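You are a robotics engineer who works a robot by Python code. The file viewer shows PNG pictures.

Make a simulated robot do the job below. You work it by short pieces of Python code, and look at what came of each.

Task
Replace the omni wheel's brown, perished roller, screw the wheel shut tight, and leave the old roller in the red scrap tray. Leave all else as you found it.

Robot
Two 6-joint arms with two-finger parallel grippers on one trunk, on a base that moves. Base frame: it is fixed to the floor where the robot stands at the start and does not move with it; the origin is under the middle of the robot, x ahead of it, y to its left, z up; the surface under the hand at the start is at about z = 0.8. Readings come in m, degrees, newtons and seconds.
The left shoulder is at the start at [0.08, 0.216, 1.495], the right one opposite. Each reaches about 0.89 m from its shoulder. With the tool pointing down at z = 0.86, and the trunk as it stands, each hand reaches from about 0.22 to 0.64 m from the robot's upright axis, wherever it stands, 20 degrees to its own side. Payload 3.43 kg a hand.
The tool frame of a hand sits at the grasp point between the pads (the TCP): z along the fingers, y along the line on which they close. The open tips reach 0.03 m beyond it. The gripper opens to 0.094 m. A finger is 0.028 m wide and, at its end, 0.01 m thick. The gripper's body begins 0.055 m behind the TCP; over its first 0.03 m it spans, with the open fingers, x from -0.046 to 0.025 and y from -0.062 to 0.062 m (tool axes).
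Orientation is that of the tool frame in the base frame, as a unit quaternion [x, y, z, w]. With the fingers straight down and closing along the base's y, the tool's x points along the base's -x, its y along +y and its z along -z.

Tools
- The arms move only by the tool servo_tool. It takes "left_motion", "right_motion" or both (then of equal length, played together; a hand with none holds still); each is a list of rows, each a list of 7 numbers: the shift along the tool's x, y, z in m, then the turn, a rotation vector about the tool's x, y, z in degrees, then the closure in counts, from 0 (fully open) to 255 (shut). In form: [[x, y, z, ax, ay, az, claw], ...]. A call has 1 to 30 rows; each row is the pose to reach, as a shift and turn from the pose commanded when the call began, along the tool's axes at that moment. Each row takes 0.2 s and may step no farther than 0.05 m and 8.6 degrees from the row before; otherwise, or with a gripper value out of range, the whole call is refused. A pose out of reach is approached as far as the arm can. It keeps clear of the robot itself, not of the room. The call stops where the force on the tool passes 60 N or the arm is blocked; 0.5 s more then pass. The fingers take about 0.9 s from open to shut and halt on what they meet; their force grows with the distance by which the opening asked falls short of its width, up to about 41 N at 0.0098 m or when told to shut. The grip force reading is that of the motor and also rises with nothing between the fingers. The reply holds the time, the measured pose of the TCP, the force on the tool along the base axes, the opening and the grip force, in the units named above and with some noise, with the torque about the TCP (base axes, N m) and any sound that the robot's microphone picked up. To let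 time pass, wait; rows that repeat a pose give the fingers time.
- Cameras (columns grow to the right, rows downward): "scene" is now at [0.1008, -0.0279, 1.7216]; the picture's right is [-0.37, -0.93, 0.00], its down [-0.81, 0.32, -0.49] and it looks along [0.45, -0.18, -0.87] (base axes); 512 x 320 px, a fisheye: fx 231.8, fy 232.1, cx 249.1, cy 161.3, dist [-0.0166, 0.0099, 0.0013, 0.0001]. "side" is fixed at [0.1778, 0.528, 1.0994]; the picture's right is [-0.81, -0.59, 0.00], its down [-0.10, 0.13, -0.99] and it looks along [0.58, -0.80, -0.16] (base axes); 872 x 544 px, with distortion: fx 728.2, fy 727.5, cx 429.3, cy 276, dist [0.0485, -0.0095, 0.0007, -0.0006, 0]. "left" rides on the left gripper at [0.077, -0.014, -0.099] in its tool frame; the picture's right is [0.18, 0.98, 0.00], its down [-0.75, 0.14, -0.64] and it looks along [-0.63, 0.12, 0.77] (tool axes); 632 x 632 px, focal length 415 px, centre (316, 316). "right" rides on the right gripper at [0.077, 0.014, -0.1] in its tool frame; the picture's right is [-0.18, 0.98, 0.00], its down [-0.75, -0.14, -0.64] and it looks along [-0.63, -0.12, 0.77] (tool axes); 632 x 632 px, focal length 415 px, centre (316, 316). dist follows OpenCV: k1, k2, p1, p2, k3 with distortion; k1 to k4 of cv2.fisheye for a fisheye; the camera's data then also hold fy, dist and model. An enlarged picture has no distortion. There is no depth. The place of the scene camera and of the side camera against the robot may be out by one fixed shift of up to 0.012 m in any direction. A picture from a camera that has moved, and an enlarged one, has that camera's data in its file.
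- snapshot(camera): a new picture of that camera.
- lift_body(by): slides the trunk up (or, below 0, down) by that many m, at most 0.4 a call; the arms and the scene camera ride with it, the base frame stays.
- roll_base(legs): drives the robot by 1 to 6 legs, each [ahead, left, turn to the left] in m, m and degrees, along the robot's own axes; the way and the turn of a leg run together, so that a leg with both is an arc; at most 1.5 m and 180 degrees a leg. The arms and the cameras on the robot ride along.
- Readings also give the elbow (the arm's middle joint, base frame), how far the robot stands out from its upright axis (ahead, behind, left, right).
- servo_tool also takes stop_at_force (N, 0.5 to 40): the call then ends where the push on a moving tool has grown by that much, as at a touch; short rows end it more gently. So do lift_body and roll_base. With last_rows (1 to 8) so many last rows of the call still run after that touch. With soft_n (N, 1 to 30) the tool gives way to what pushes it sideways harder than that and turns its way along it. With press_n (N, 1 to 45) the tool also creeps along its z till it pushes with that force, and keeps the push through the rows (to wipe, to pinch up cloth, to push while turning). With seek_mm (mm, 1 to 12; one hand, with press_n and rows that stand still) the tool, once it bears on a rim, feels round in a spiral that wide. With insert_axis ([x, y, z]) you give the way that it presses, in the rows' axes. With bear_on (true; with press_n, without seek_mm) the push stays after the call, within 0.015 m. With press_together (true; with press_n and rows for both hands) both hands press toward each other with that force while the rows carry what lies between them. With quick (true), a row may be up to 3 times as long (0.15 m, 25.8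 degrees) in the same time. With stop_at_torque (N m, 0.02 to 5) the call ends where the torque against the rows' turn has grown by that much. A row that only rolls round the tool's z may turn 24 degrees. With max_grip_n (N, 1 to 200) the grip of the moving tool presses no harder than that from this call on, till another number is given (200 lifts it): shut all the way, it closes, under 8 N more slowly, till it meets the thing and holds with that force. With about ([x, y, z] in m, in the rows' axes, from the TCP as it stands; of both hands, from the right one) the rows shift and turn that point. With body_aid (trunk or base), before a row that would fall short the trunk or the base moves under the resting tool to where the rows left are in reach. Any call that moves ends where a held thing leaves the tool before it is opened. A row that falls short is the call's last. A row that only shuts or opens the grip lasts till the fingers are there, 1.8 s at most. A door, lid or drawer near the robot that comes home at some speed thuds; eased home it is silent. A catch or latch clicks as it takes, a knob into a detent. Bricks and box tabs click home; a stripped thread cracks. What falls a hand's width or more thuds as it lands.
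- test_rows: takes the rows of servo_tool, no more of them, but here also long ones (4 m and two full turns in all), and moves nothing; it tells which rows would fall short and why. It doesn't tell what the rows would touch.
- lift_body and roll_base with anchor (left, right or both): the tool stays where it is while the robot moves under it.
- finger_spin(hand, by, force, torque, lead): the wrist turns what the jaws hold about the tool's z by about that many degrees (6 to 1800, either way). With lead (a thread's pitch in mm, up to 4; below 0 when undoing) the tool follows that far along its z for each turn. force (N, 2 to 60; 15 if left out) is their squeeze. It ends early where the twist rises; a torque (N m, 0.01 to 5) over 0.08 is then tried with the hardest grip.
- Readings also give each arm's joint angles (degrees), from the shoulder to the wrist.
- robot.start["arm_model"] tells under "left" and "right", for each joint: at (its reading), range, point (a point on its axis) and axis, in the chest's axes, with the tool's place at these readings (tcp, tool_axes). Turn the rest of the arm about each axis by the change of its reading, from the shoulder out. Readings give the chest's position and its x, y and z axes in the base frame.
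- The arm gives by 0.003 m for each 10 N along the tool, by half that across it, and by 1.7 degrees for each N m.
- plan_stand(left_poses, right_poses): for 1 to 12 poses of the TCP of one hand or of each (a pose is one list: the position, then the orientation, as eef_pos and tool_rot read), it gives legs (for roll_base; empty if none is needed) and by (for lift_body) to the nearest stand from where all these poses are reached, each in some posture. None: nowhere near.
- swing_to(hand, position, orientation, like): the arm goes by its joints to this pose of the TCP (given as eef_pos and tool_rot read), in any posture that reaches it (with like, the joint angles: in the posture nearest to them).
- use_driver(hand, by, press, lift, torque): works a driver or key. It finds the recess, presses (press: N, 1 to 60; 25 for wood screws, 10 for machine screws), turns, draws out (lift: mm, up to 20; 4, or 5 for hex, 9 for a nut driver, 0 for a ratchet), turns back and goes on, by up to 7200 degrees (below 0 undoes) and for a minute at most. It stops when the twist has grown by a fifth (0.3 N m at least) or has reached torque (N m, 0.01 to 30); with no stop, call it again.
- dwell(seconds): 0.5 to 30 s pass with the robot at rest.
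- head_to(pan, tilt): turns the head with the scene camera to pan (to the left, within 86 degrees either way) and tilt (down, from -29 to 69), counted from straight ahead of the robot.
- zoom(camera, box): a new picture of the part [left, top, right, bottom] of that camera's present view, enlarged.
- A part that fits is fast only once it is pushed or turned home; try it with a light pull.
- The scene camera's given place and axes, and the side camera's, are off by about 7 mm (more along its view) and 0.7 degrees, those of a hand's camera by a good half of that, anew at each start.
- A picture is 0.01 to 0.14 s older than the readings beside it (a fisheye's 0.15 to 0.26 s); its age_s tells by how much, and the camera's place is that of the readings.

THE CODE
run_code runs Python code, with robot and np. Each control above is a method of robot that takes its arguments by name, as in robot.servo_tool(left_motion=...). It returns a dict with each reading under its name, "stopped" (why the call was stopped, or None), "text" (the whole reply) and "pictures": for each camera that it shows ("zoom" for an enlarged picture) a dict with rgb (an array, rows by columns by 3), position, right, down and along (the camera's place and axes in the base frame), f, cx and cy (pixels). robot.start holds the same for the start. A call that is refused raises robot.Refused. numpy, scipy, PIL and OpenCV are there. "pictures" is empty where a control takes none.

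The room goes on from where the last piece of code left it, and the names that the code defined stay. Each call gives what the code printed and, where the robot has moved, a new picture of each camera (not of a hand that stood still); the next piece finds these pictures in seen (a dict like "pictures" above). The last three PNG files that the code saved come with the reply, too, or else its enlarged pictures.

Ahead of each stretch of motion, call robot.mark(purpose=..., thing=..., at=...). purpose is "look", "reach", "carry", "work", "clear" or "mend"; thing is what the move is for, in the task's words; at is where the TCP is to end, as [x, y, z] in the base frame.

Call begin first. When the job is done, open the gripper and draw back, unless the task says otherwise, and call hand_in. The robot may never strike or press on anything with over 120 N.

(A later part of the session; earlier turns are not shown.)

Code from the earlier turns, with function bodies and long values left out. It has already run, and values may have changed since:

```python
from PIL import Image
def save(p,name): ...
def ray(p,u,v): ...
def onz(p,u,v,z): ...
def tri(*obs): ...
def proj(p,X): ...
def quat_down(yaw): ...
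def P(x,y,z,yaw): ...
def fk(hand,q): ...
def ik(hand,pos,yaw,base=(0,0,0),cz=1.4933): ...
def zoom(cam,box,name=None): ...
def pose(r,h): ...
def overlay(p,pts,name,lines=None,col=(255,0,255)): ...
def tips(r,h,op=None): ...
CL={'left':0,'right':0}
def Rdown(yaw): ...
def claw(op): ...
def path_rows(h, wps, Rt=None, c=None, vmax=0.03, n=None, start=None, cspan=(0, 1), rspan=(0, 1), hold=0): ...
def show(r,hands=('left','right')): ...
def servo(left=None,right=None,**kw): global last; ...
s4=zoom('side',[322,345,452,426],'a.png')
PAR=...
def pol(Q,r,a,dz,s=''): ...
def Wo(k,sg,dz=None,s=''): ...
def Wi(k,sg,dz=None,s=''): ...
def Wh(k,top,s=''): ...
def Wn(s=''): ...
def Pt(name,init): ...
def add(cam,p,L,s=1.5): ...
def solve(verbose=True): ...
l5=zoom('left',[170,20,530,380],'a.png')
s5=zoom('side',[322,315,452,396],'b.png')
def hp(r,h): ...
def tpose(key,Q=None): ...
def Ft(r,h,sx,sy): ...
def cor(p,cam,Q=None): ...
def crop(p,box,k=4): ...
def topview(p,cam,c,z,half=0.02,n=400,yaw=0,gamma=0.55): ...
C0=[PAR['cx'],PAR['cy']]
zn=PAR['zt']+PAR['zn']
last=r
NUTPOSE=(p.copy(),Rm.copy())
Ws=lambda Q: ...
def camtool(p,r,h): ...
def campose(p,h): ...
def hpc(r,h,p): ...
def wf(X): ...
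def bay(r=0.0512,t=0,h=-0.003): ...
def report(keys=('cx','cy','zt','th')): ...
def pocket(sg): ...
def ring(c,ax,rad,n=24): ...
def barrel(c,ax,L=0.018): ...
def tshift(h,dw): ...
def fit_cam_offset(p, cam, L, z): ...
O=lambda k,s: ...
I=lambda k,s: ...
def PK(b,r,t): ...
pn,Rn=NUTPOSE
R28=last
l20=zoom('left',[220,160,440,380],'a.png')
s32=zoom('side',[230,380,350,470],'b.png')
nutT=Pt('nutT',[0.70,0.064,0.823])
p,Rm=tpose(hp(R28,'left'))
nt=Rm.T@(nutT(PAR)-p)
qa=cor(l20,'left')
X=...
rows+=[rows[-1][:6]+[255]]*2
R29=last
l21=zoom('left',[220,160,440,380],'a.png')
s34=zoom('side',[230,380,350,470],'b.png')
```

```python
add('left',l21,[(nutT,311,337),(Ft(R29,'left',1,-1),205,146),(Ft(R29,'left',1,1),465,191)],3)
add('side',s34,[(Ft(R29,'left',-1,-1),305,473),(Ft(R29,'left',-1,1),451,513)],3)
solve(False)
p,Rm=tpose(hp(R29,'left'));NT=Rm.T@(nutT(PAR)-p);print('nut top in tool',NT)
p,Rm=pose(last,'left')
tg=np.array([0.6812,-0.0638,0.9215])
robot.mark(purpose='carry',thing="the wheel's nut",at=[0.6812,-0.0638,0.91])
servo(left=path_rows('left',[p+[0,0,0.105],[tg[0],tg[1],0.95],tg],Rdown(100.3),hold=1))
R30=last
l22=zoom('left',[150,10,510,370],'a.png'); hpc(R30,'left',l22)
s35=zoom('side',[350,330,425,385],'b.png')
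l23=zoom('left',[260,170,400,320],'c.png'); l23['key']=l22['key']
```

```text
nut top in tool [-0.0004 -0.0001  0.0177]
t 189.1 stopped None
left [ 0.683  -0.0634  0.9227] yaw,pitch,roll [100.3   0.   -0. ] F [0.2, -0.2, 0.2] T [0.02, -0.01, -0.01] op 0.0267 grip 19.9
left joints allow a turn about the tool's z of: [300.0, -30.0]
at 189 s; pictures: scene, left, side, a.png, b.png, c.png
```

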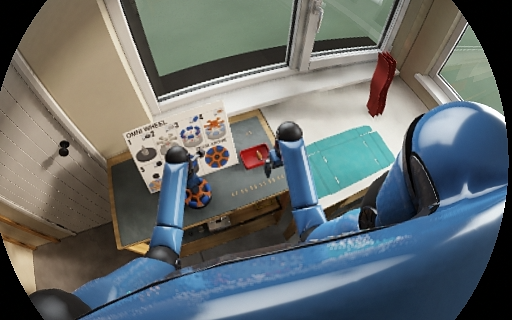

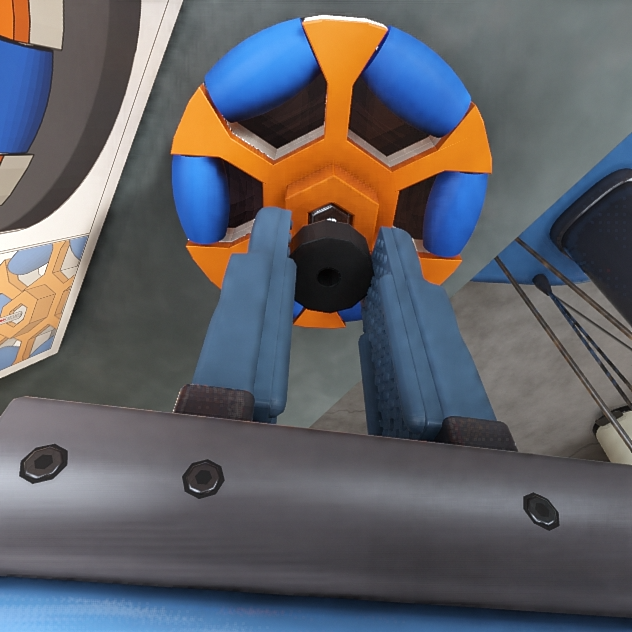

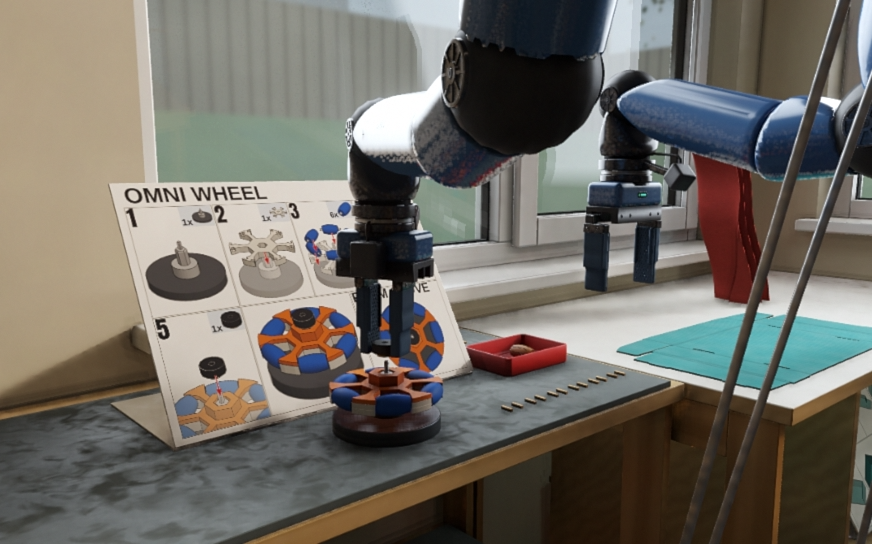

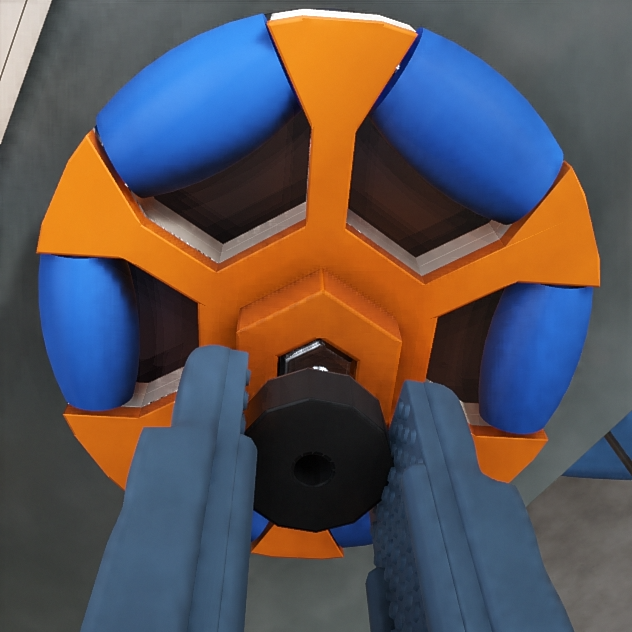

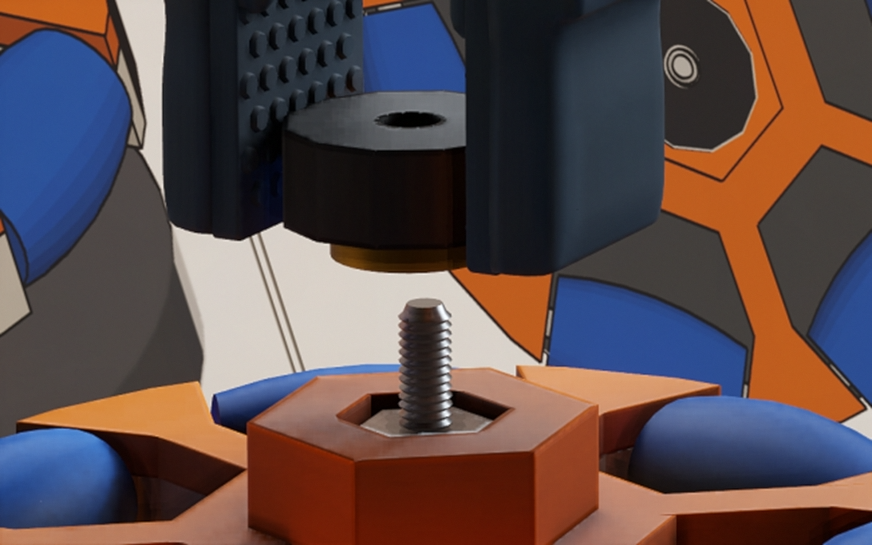

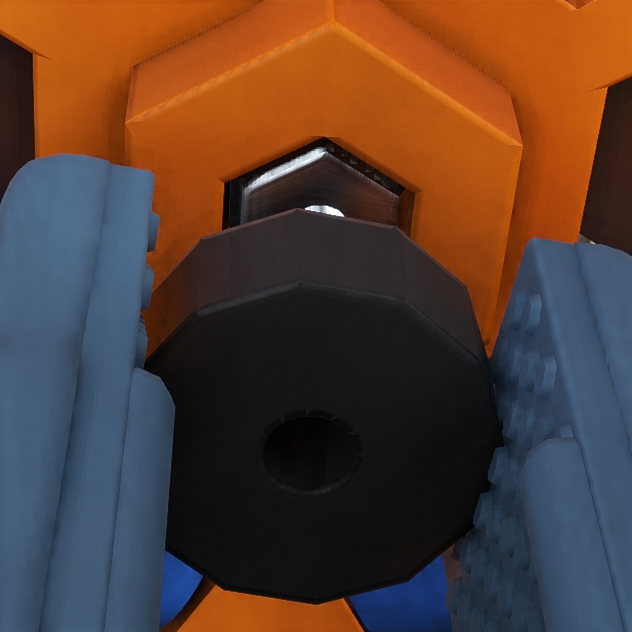

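```python
org22=[(O(5,-1),417,34),(O(5,1),268,23),(O(0,-1),88,134),(O(0,1),37,252),(O(1,-1),63,415),(O(2,-1),253,553),(O(2,1),344,557),(O(3,1),548,439),(O(4,-1),599,286),(O(4,1),571,166),(I(5,-1),346,229),(I(5,1),307,226),(I(0,-1),217,271),(I(0,1),198,303),(I(4,1),424,284),(I(4,-1),438,317)]
a,ea=fit_cam_offset(l22,'left',org22,0.86);print('plate',a,ea)
qa=cor(l23,'left');qs=cor(s35,'side')
ztop=a[3]+0.0247+ (302-120)*np.linalg.norm(Ws(PAR)-qs['position'])/qs['f']/np.cos(np.radians(15))
Xn=onz(qa,312,453,ztop);print('nut top by hand cam',Xn,'diff to plate',Xn[:2]-a[:2])
print('in tool',tpose(l22['key'])[1].T@(Xn-tpose(l22['key'])[0]))
d=np.array([0.807,0.591]);print('side-left offset by hand cam',(Xn[:2]-a[:2])@d)
```

```text
plate [  0.6822  -0.0643 -12.5774   0.8602] 0.6832092701801437
nut top by hand cam [ 0.6833 -0.0639  0.9059] diff to plate [0.0011 0.0004]
in tool [-0.0002  0.0001  0.0171]
side-left offset by hand cam 0.0011499403521062865
at 189 s; pictures: none, as the robot has not moved
```

```python
rows=[list(tshift('left',[-0.0013*a,-0.0006*a,-d]))+[0,0,0,255] for a,d in[(0.7,0.001),(1,0.003),(1,0.0045)]]
servo(left=rows,stop_at_force=3)
R31=last
l24=zoom('left',[150,10,510,370],'a.png'); hpc(R31,'left',l24)
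s36=zoom('side',[350,330,425,385],'b.png')
```

```text
t 190.1 stopped None
left [ 0.6833 -0.0639  0.9183] yaw,pitch,roll [100.3   0.   -0. ] F [0.0, 0.1, -0.2] T [-0.01, 0.02, 0.01] op 0.0267 grip 19.6
left joints allow a turn about the tool's z of: [300.0, -30.0]
at 190 s; pictures: scene, left, side, a.png, b.png
```

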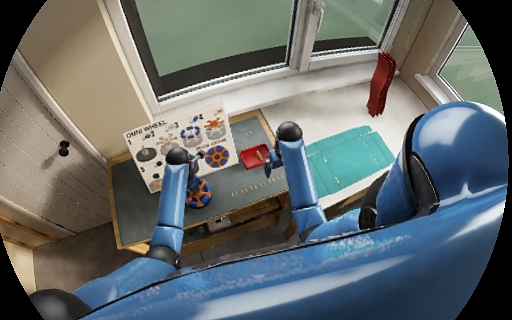

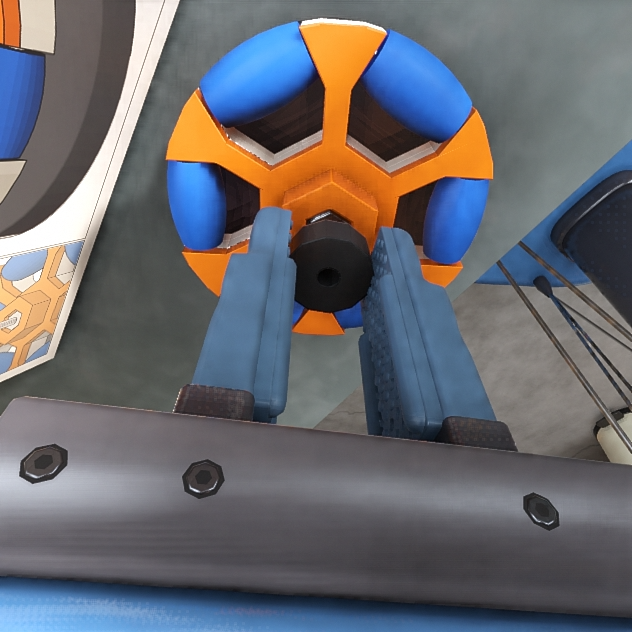

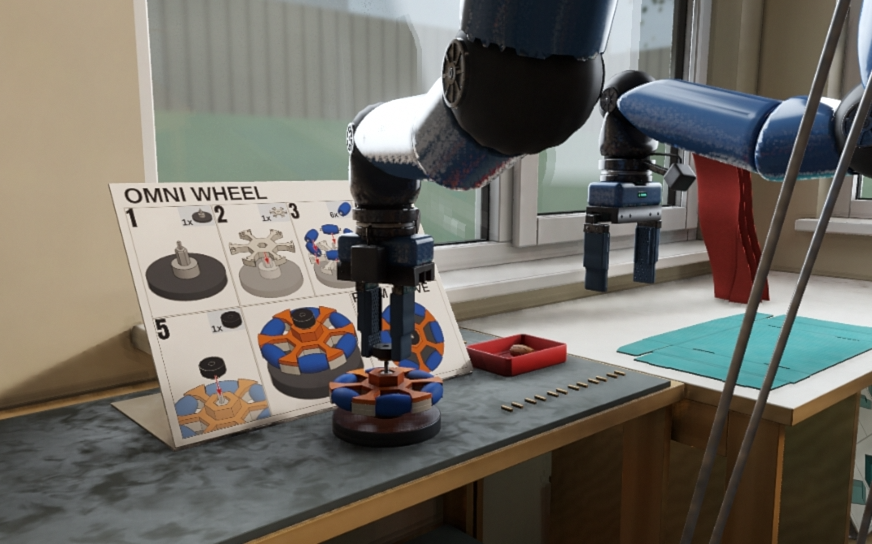

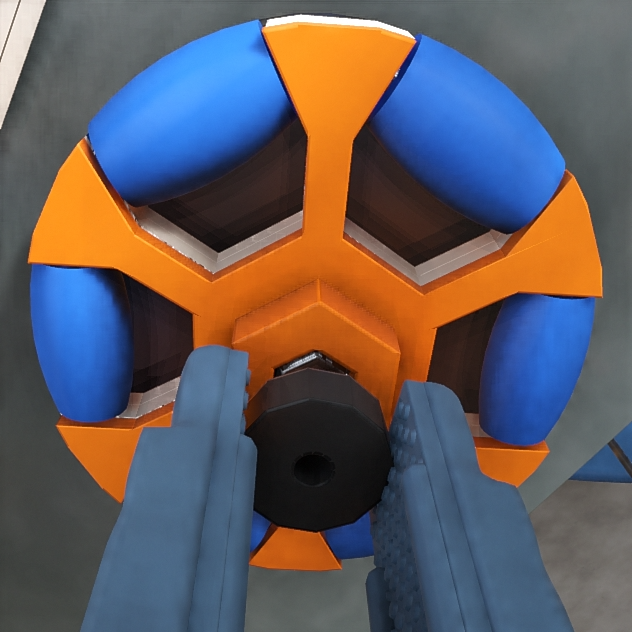

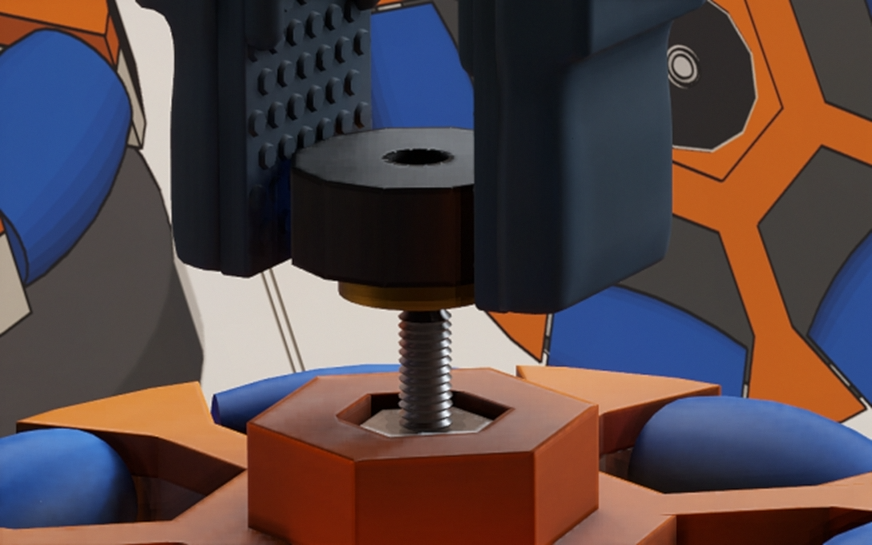

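```python
org24=[(O(5,-1),415,40),(O(5,1),262,28),(O(0,-1),80,142),(O(0,1),28,263),(O(1,-1),55,425),(O(2,-1),250,566),(O(2,1),342,569),(O(3,1),550,450),(O(4,-1),602,297),(O(4,1),573,175),(I(5,-1),342,238),(I(5,1),303,235),(I(0,-1),211,281),(I(0,1),192,314),(I(4,1),422,294),(I(4,-1),436,328)]
a,ea=fit_cam_offset(l24,'left',org24,0.86)
ph,Rh=tpose(l24['key']);Xn=ph+Rh@np.array([-0.0002,0.0001,0.0171]);off=Xn[:2]-a[:2]+[0.0003,0.0002];print(a,ea,off)
d=np.array([0.807,0.591]);nrm=np.array([-0.591,0.807]);off=d*0.00055+nrm*(off@nrm)*0.8;print(off)
rows=[list(tshift('left',[-off[0],-off[1],-dz]))+[0,0,0,255] for dz in(0.001,0.0025,0.0045,0.0065,0.0085,0.010,0.0115,0.013,0.014)]
servo(left=rows,stop_at_force=4)
R32=last
l25=zoom('left',[220,160,440,380],'a.png'); hpc(R32,'left',l25)
s37=zoom('side',[350,330,425,385],'b.png')
```

```text
[  0.683   -0.0645 -12.4624   0.8597] 0.9413658311069325 [ 0.0007 -0.0002]
[ 0.0007 -0.    ]
t 192.1 stopped stopped in row 8 (left hand): the force on the tool changed by as much as was asked; the commanded pose now lies on the row's line, as far along as the tool got
left [ 0.6808 -0.0649  0.9093] yaw,pitch,roll [100.3   0.   -0. ] F [0.3, 0.8, 1.6] T [0.05, -0.05, 0.03] op 0.0266 grip 17.7
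left joints allow a turn about the tool's z of: [300.0, -30.0]
stopped in row 8 (left hand): the force on the tool changed by as much as was asked; the commanded pose now lies on the row's line, as far along as the tool got
at 192 s; pictures: scene, left, side, a.png, b.png
```

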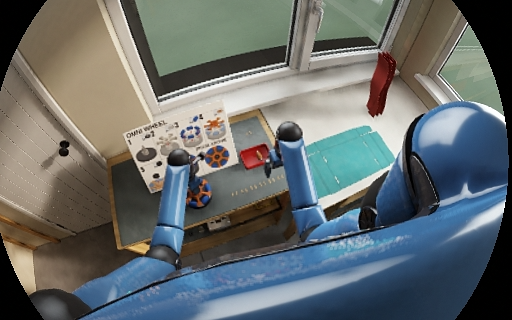

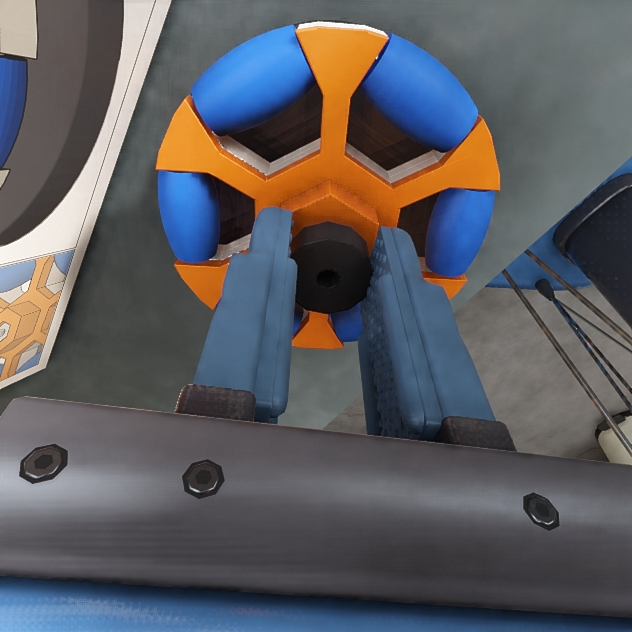

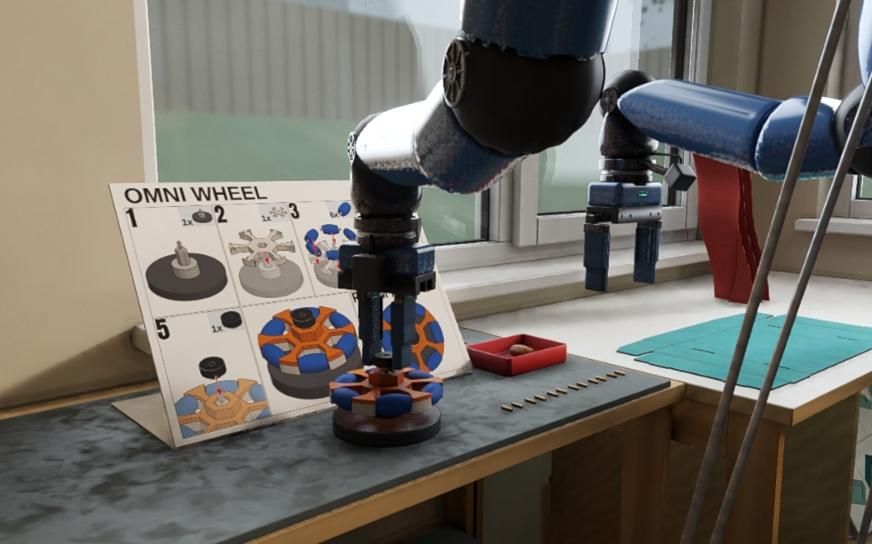

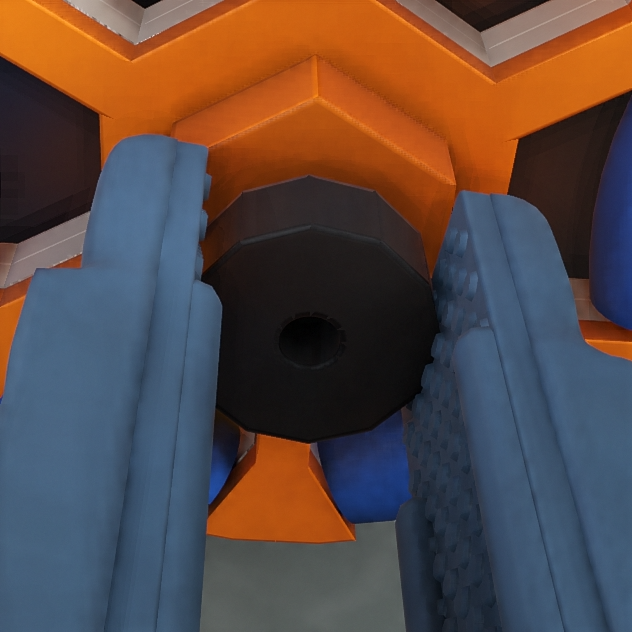

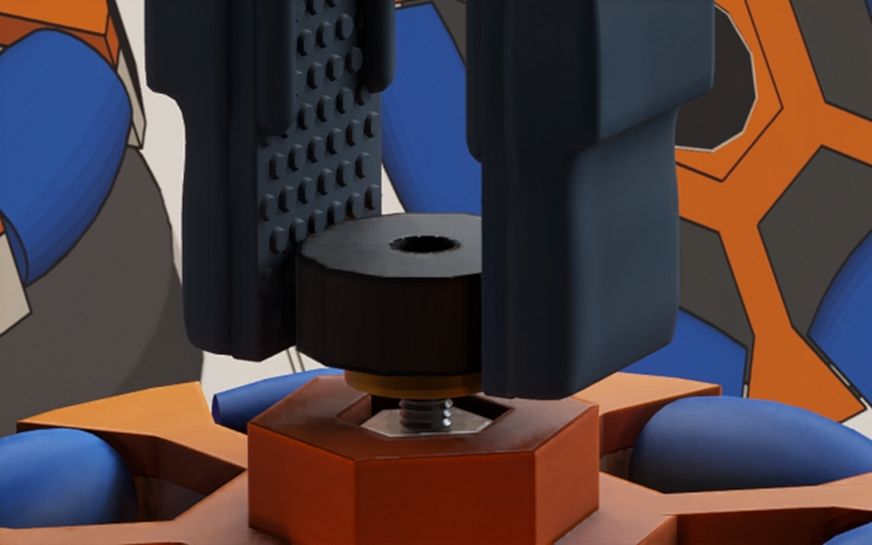

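```python
robot.mark(purpose='work',thing="screw the wheel's nut tight",at=[0.681,-0.064,0.905])
r=robot.finger_spin(hand='left',by=1800,force=15,lead=1.0,torque=0.3); last=r; show(r,['left'])
R33=last
s38=zoom('side',[350,330,425,385],'b.png')
l26=zoom('left',[150,10,510,370],'a.png')
```

```text
t 254.4 stopped None
left [ 0.6812 -0.0632  0.9071] yaw,pitch,roll [179.2   -0.57   0.23] F [0.2, -0.6, 0.2] T [0.01, 0.03, -0.01] op 0.0416 grip 0.1
fingers rolled: 1180.0
strokes: 7
at 254 s; pictures: scene, left, side, b.png, a.png
```

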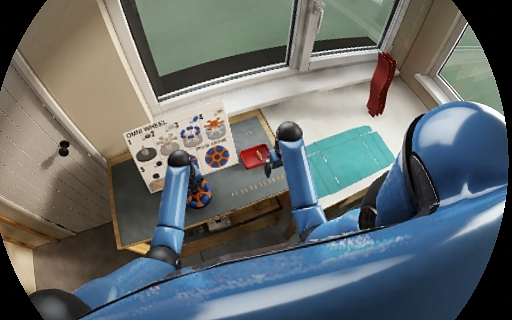

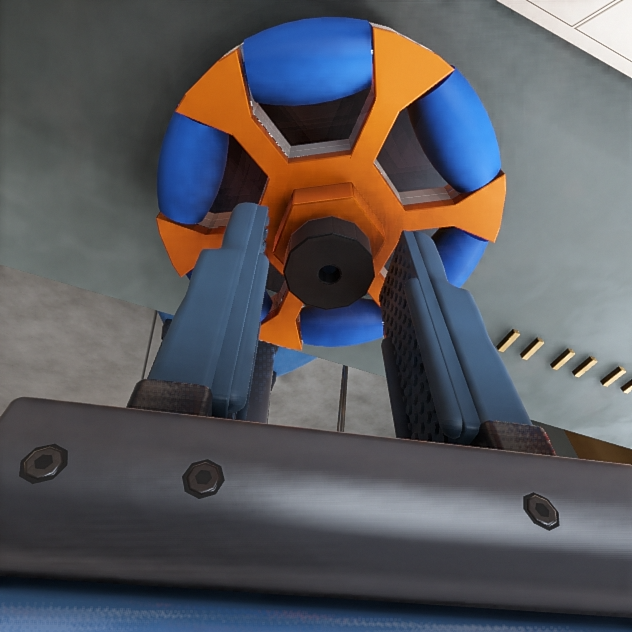

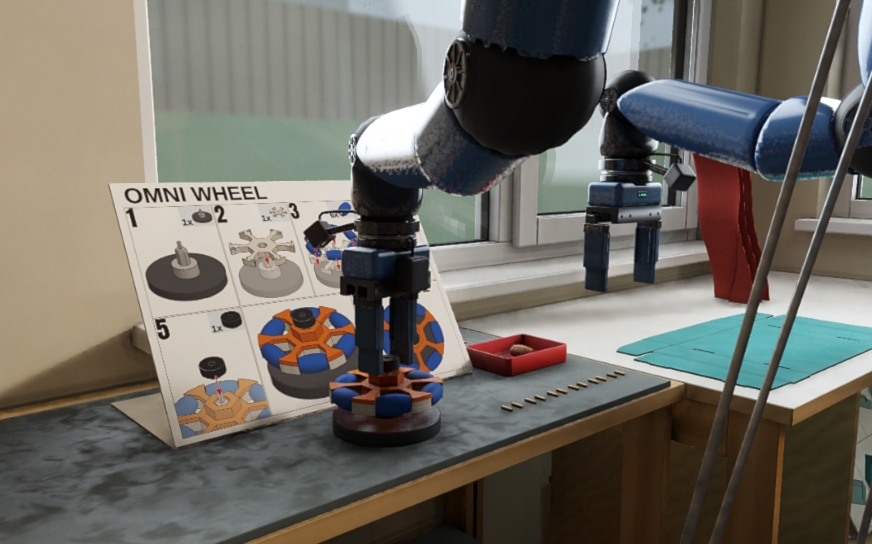

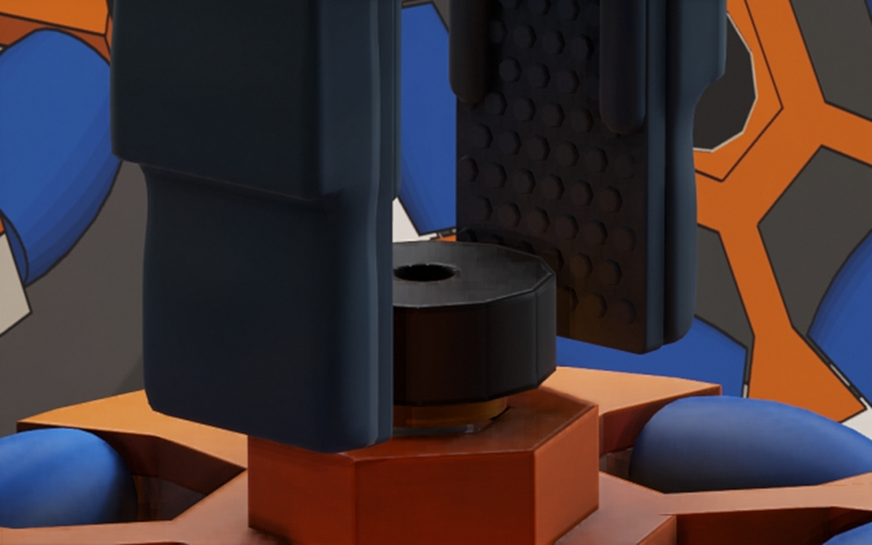

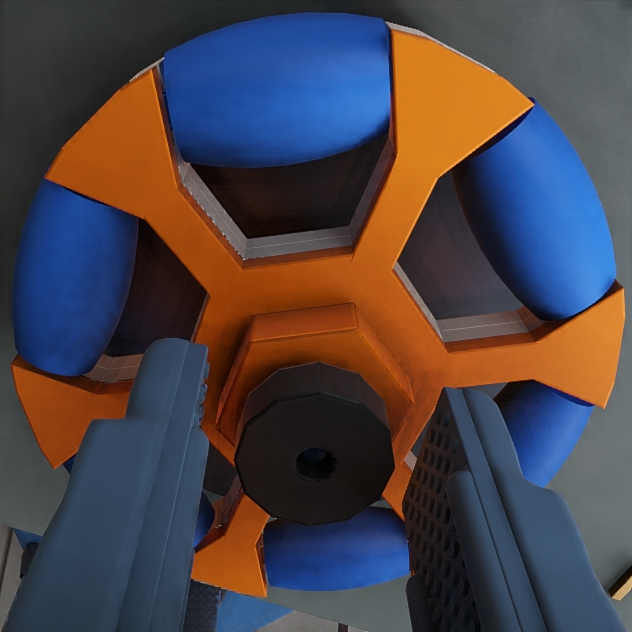

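```python
r=robot.finger_spin(hand='left',by=720,force=20,lead=1.0,torque=0.35); last=r; show(r,['left'])
R34=last
s39=zoom('side',[350,330,425,385],'b.png')
s40=zoom('side',[322,335,452,416],'c.png')
l27=zoom('left',[150,10,510,370],'a.png')
```

```text
t 287.4 stopped the twist at the wrist rose to the torque asked for
left [ 0.6795 -0.064   0.9062] yaw,pitch,roll [-60.77  -0.2   -0.12] F [1.2, -0.1, 0.1] T [0.02, 0.03, 0.03] op 0.0404 grip 0.0
fingers rolled: 292.0
strokes: 4
stopped: the twist at the wrist rose to the torque asked for
at 287 s; pictures: scene, left, side, b.png, c.png, a.png
```

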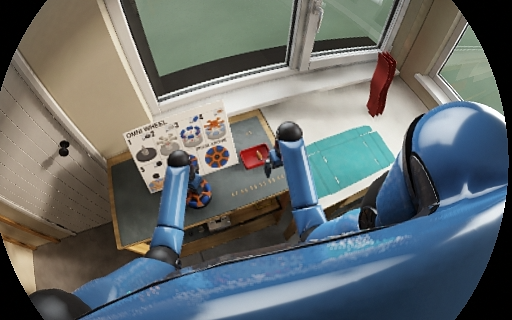

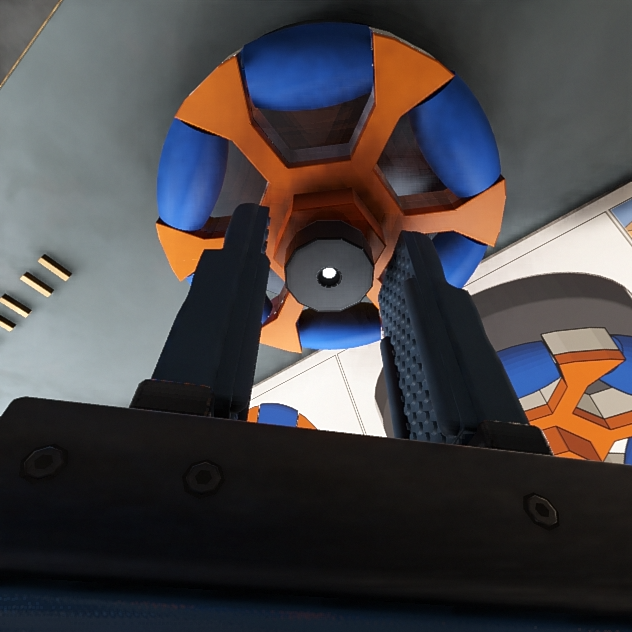

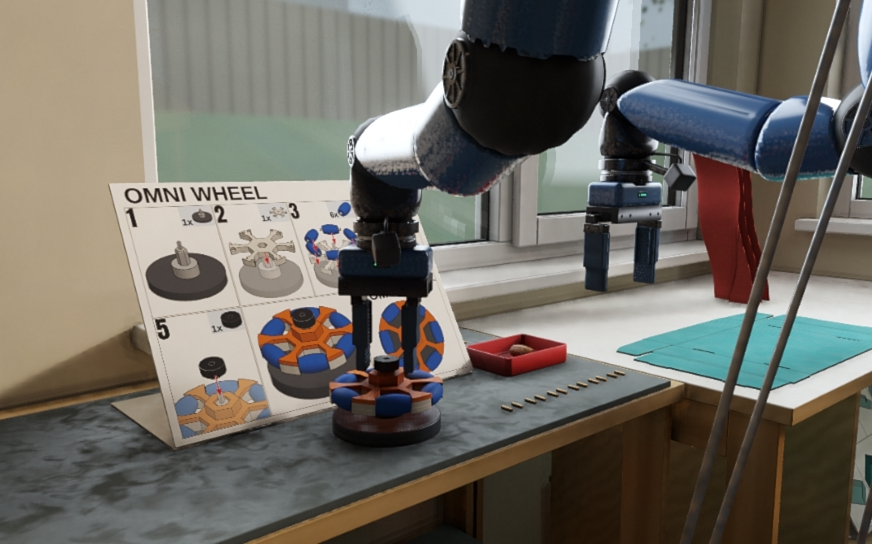

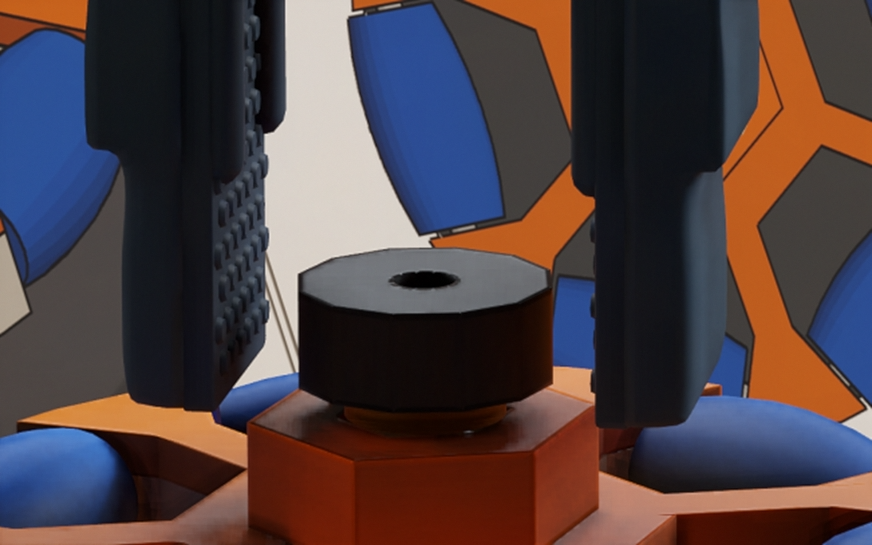

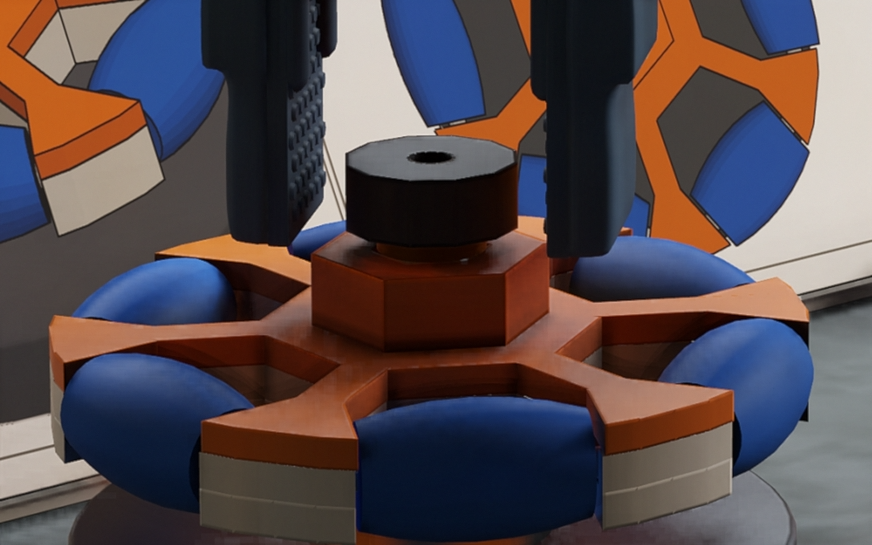

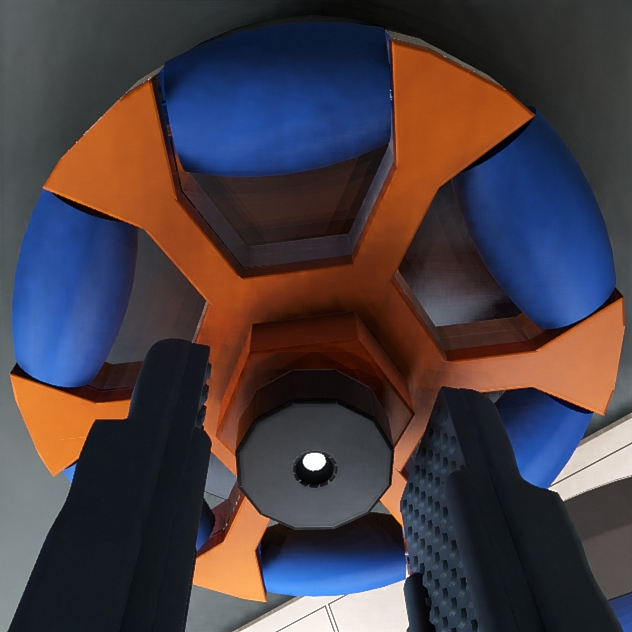

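```python
s41=zoom('side',[322,345,452,426])
s42=zoom('side',[322,315,452,396])
def holec(p,box):
    g=np.asarray(p['rgb']).astype(float).mean(2)[box[1]:box[3],box[0]:box[2]]
    hi=np.percentile(g,75);lo=np.percentile(g,3);w=np.clip((hi*0.75+lo*0.25-g)/((hi-lo)*0.5),0,1)
    Y,X=np.mgrid[box[1]:box[3],box[0]:box[2]];return (w*X).sum()/w.sum(),(w*Y).sum()/w.sum(),w.sum()
print('start',holec(s4,(400,79,462,102)),holec(s5,(400,280,462,303)))
print('now  ',holec(s41,(400,79,462,102)),holec(s42,(400,280,462,303)))
Image.fromarray(np.hstack([np.asarray(crop(p,(330,55,540,225),3)) for p in (s4,s41)])).save('a.png')
Image.fromarray(np.hstack([topview(l5,'left',C0,zn),topview(l27,'left',C0,zn)])).save('b.png')
```

```text
start (np.float64(431.3216298342541), np.float64(90.09824585635356), np.float64(393.47826086956525)) (np.float64(431.0517682739155), np.float64(290.9053442334978), np.float64(403.66363636363633))
now   (np.float64(430.67417351548085), np.float64(90.33457286018823), np.float64(413.2832861189802)) (np.float64(430.3347320539763), np.float64(291.19716776352175), np.float64(409.79036827195466))
at 287 s; pictures: a.png, b.png
```

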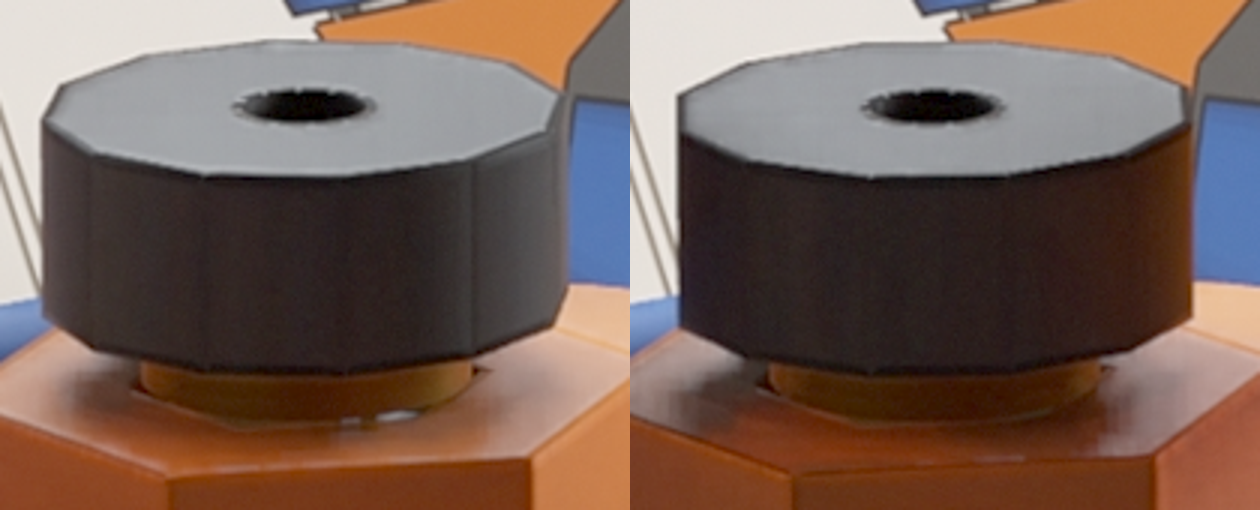

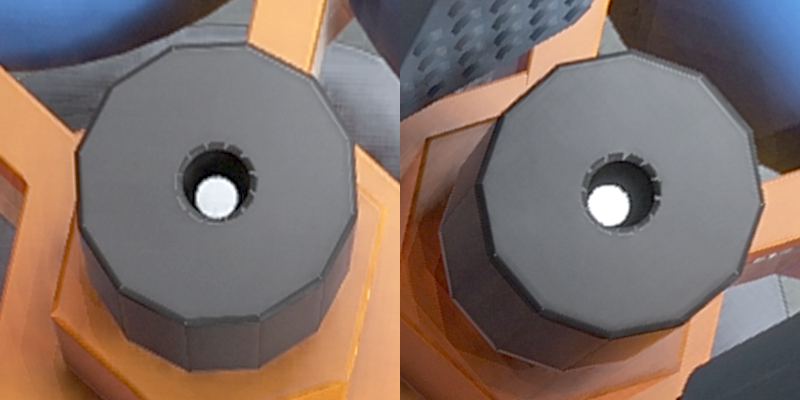

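```python
p,Rm=pose(last,'left'); CL['left']=claw(last['left_opening'])
robot.mark(purpose='clear',thing="the omni wheel",at=[0.62,0.12,0.99])
servo(left=path_rows('left',[p+[0,0,0.07],[0.62,0.12,0.99]],Rdown(-13),c=0,n=13,rspan=(0.2,1),cspan=(0.1,0.8)))
f1=zoom('side',[322,345,452,426],'a.png')
f2=zoom('scene',[172,168,222,218],'b.png')
f3=zoom('scene',[215,125,295,205],'c.png')
```

```text
t 290.5 stopped None
left [0.6193 0.122  0.9913] yaw,pitch,roll [-12.97  -0.14   0.21] F [-0.4, 0.5, -0.9] T [0.01, -0.03, 0.0] op 0.0913 grip 0.1
left joints allow a turn about the tool's z of: [170.0, -170.0]
at 290 s; pictures: scene, left, side, a.png, b.png, c.png
```

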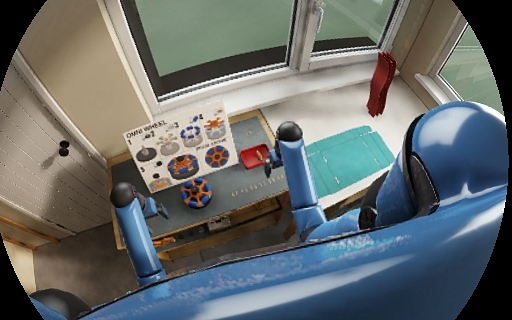

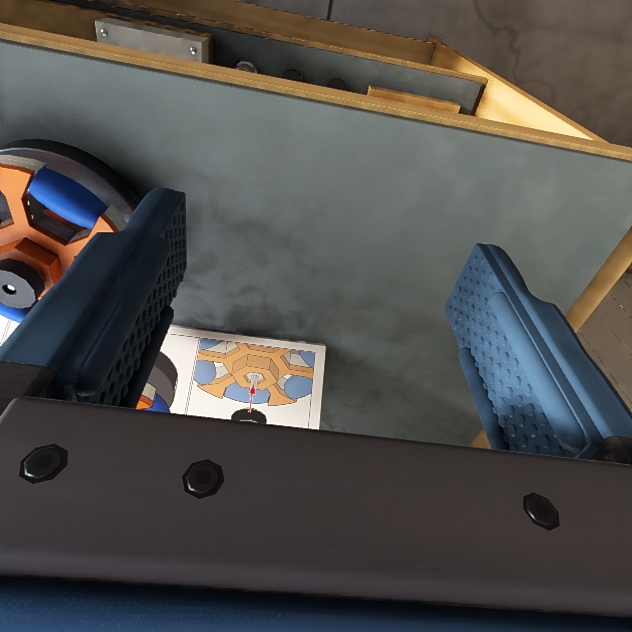

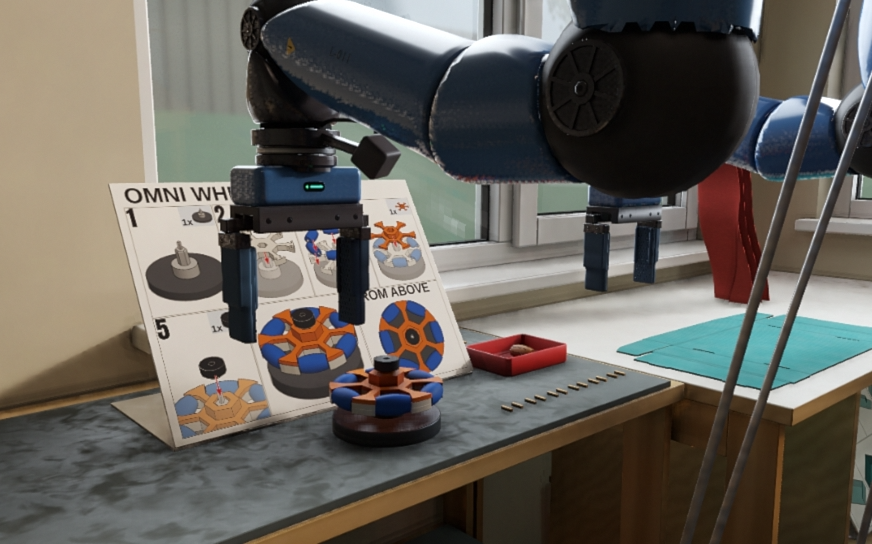

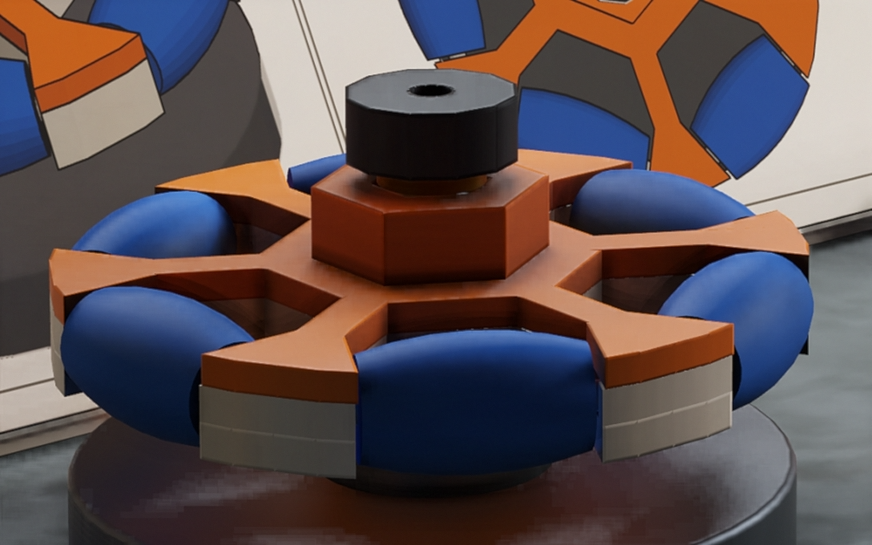

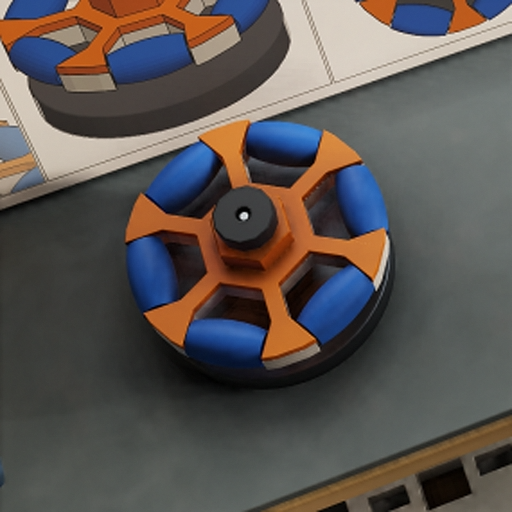

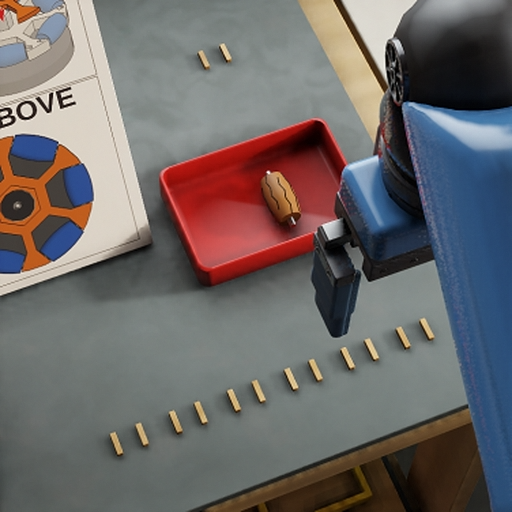

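Request:
hand_in()

```text
Handed in.
```

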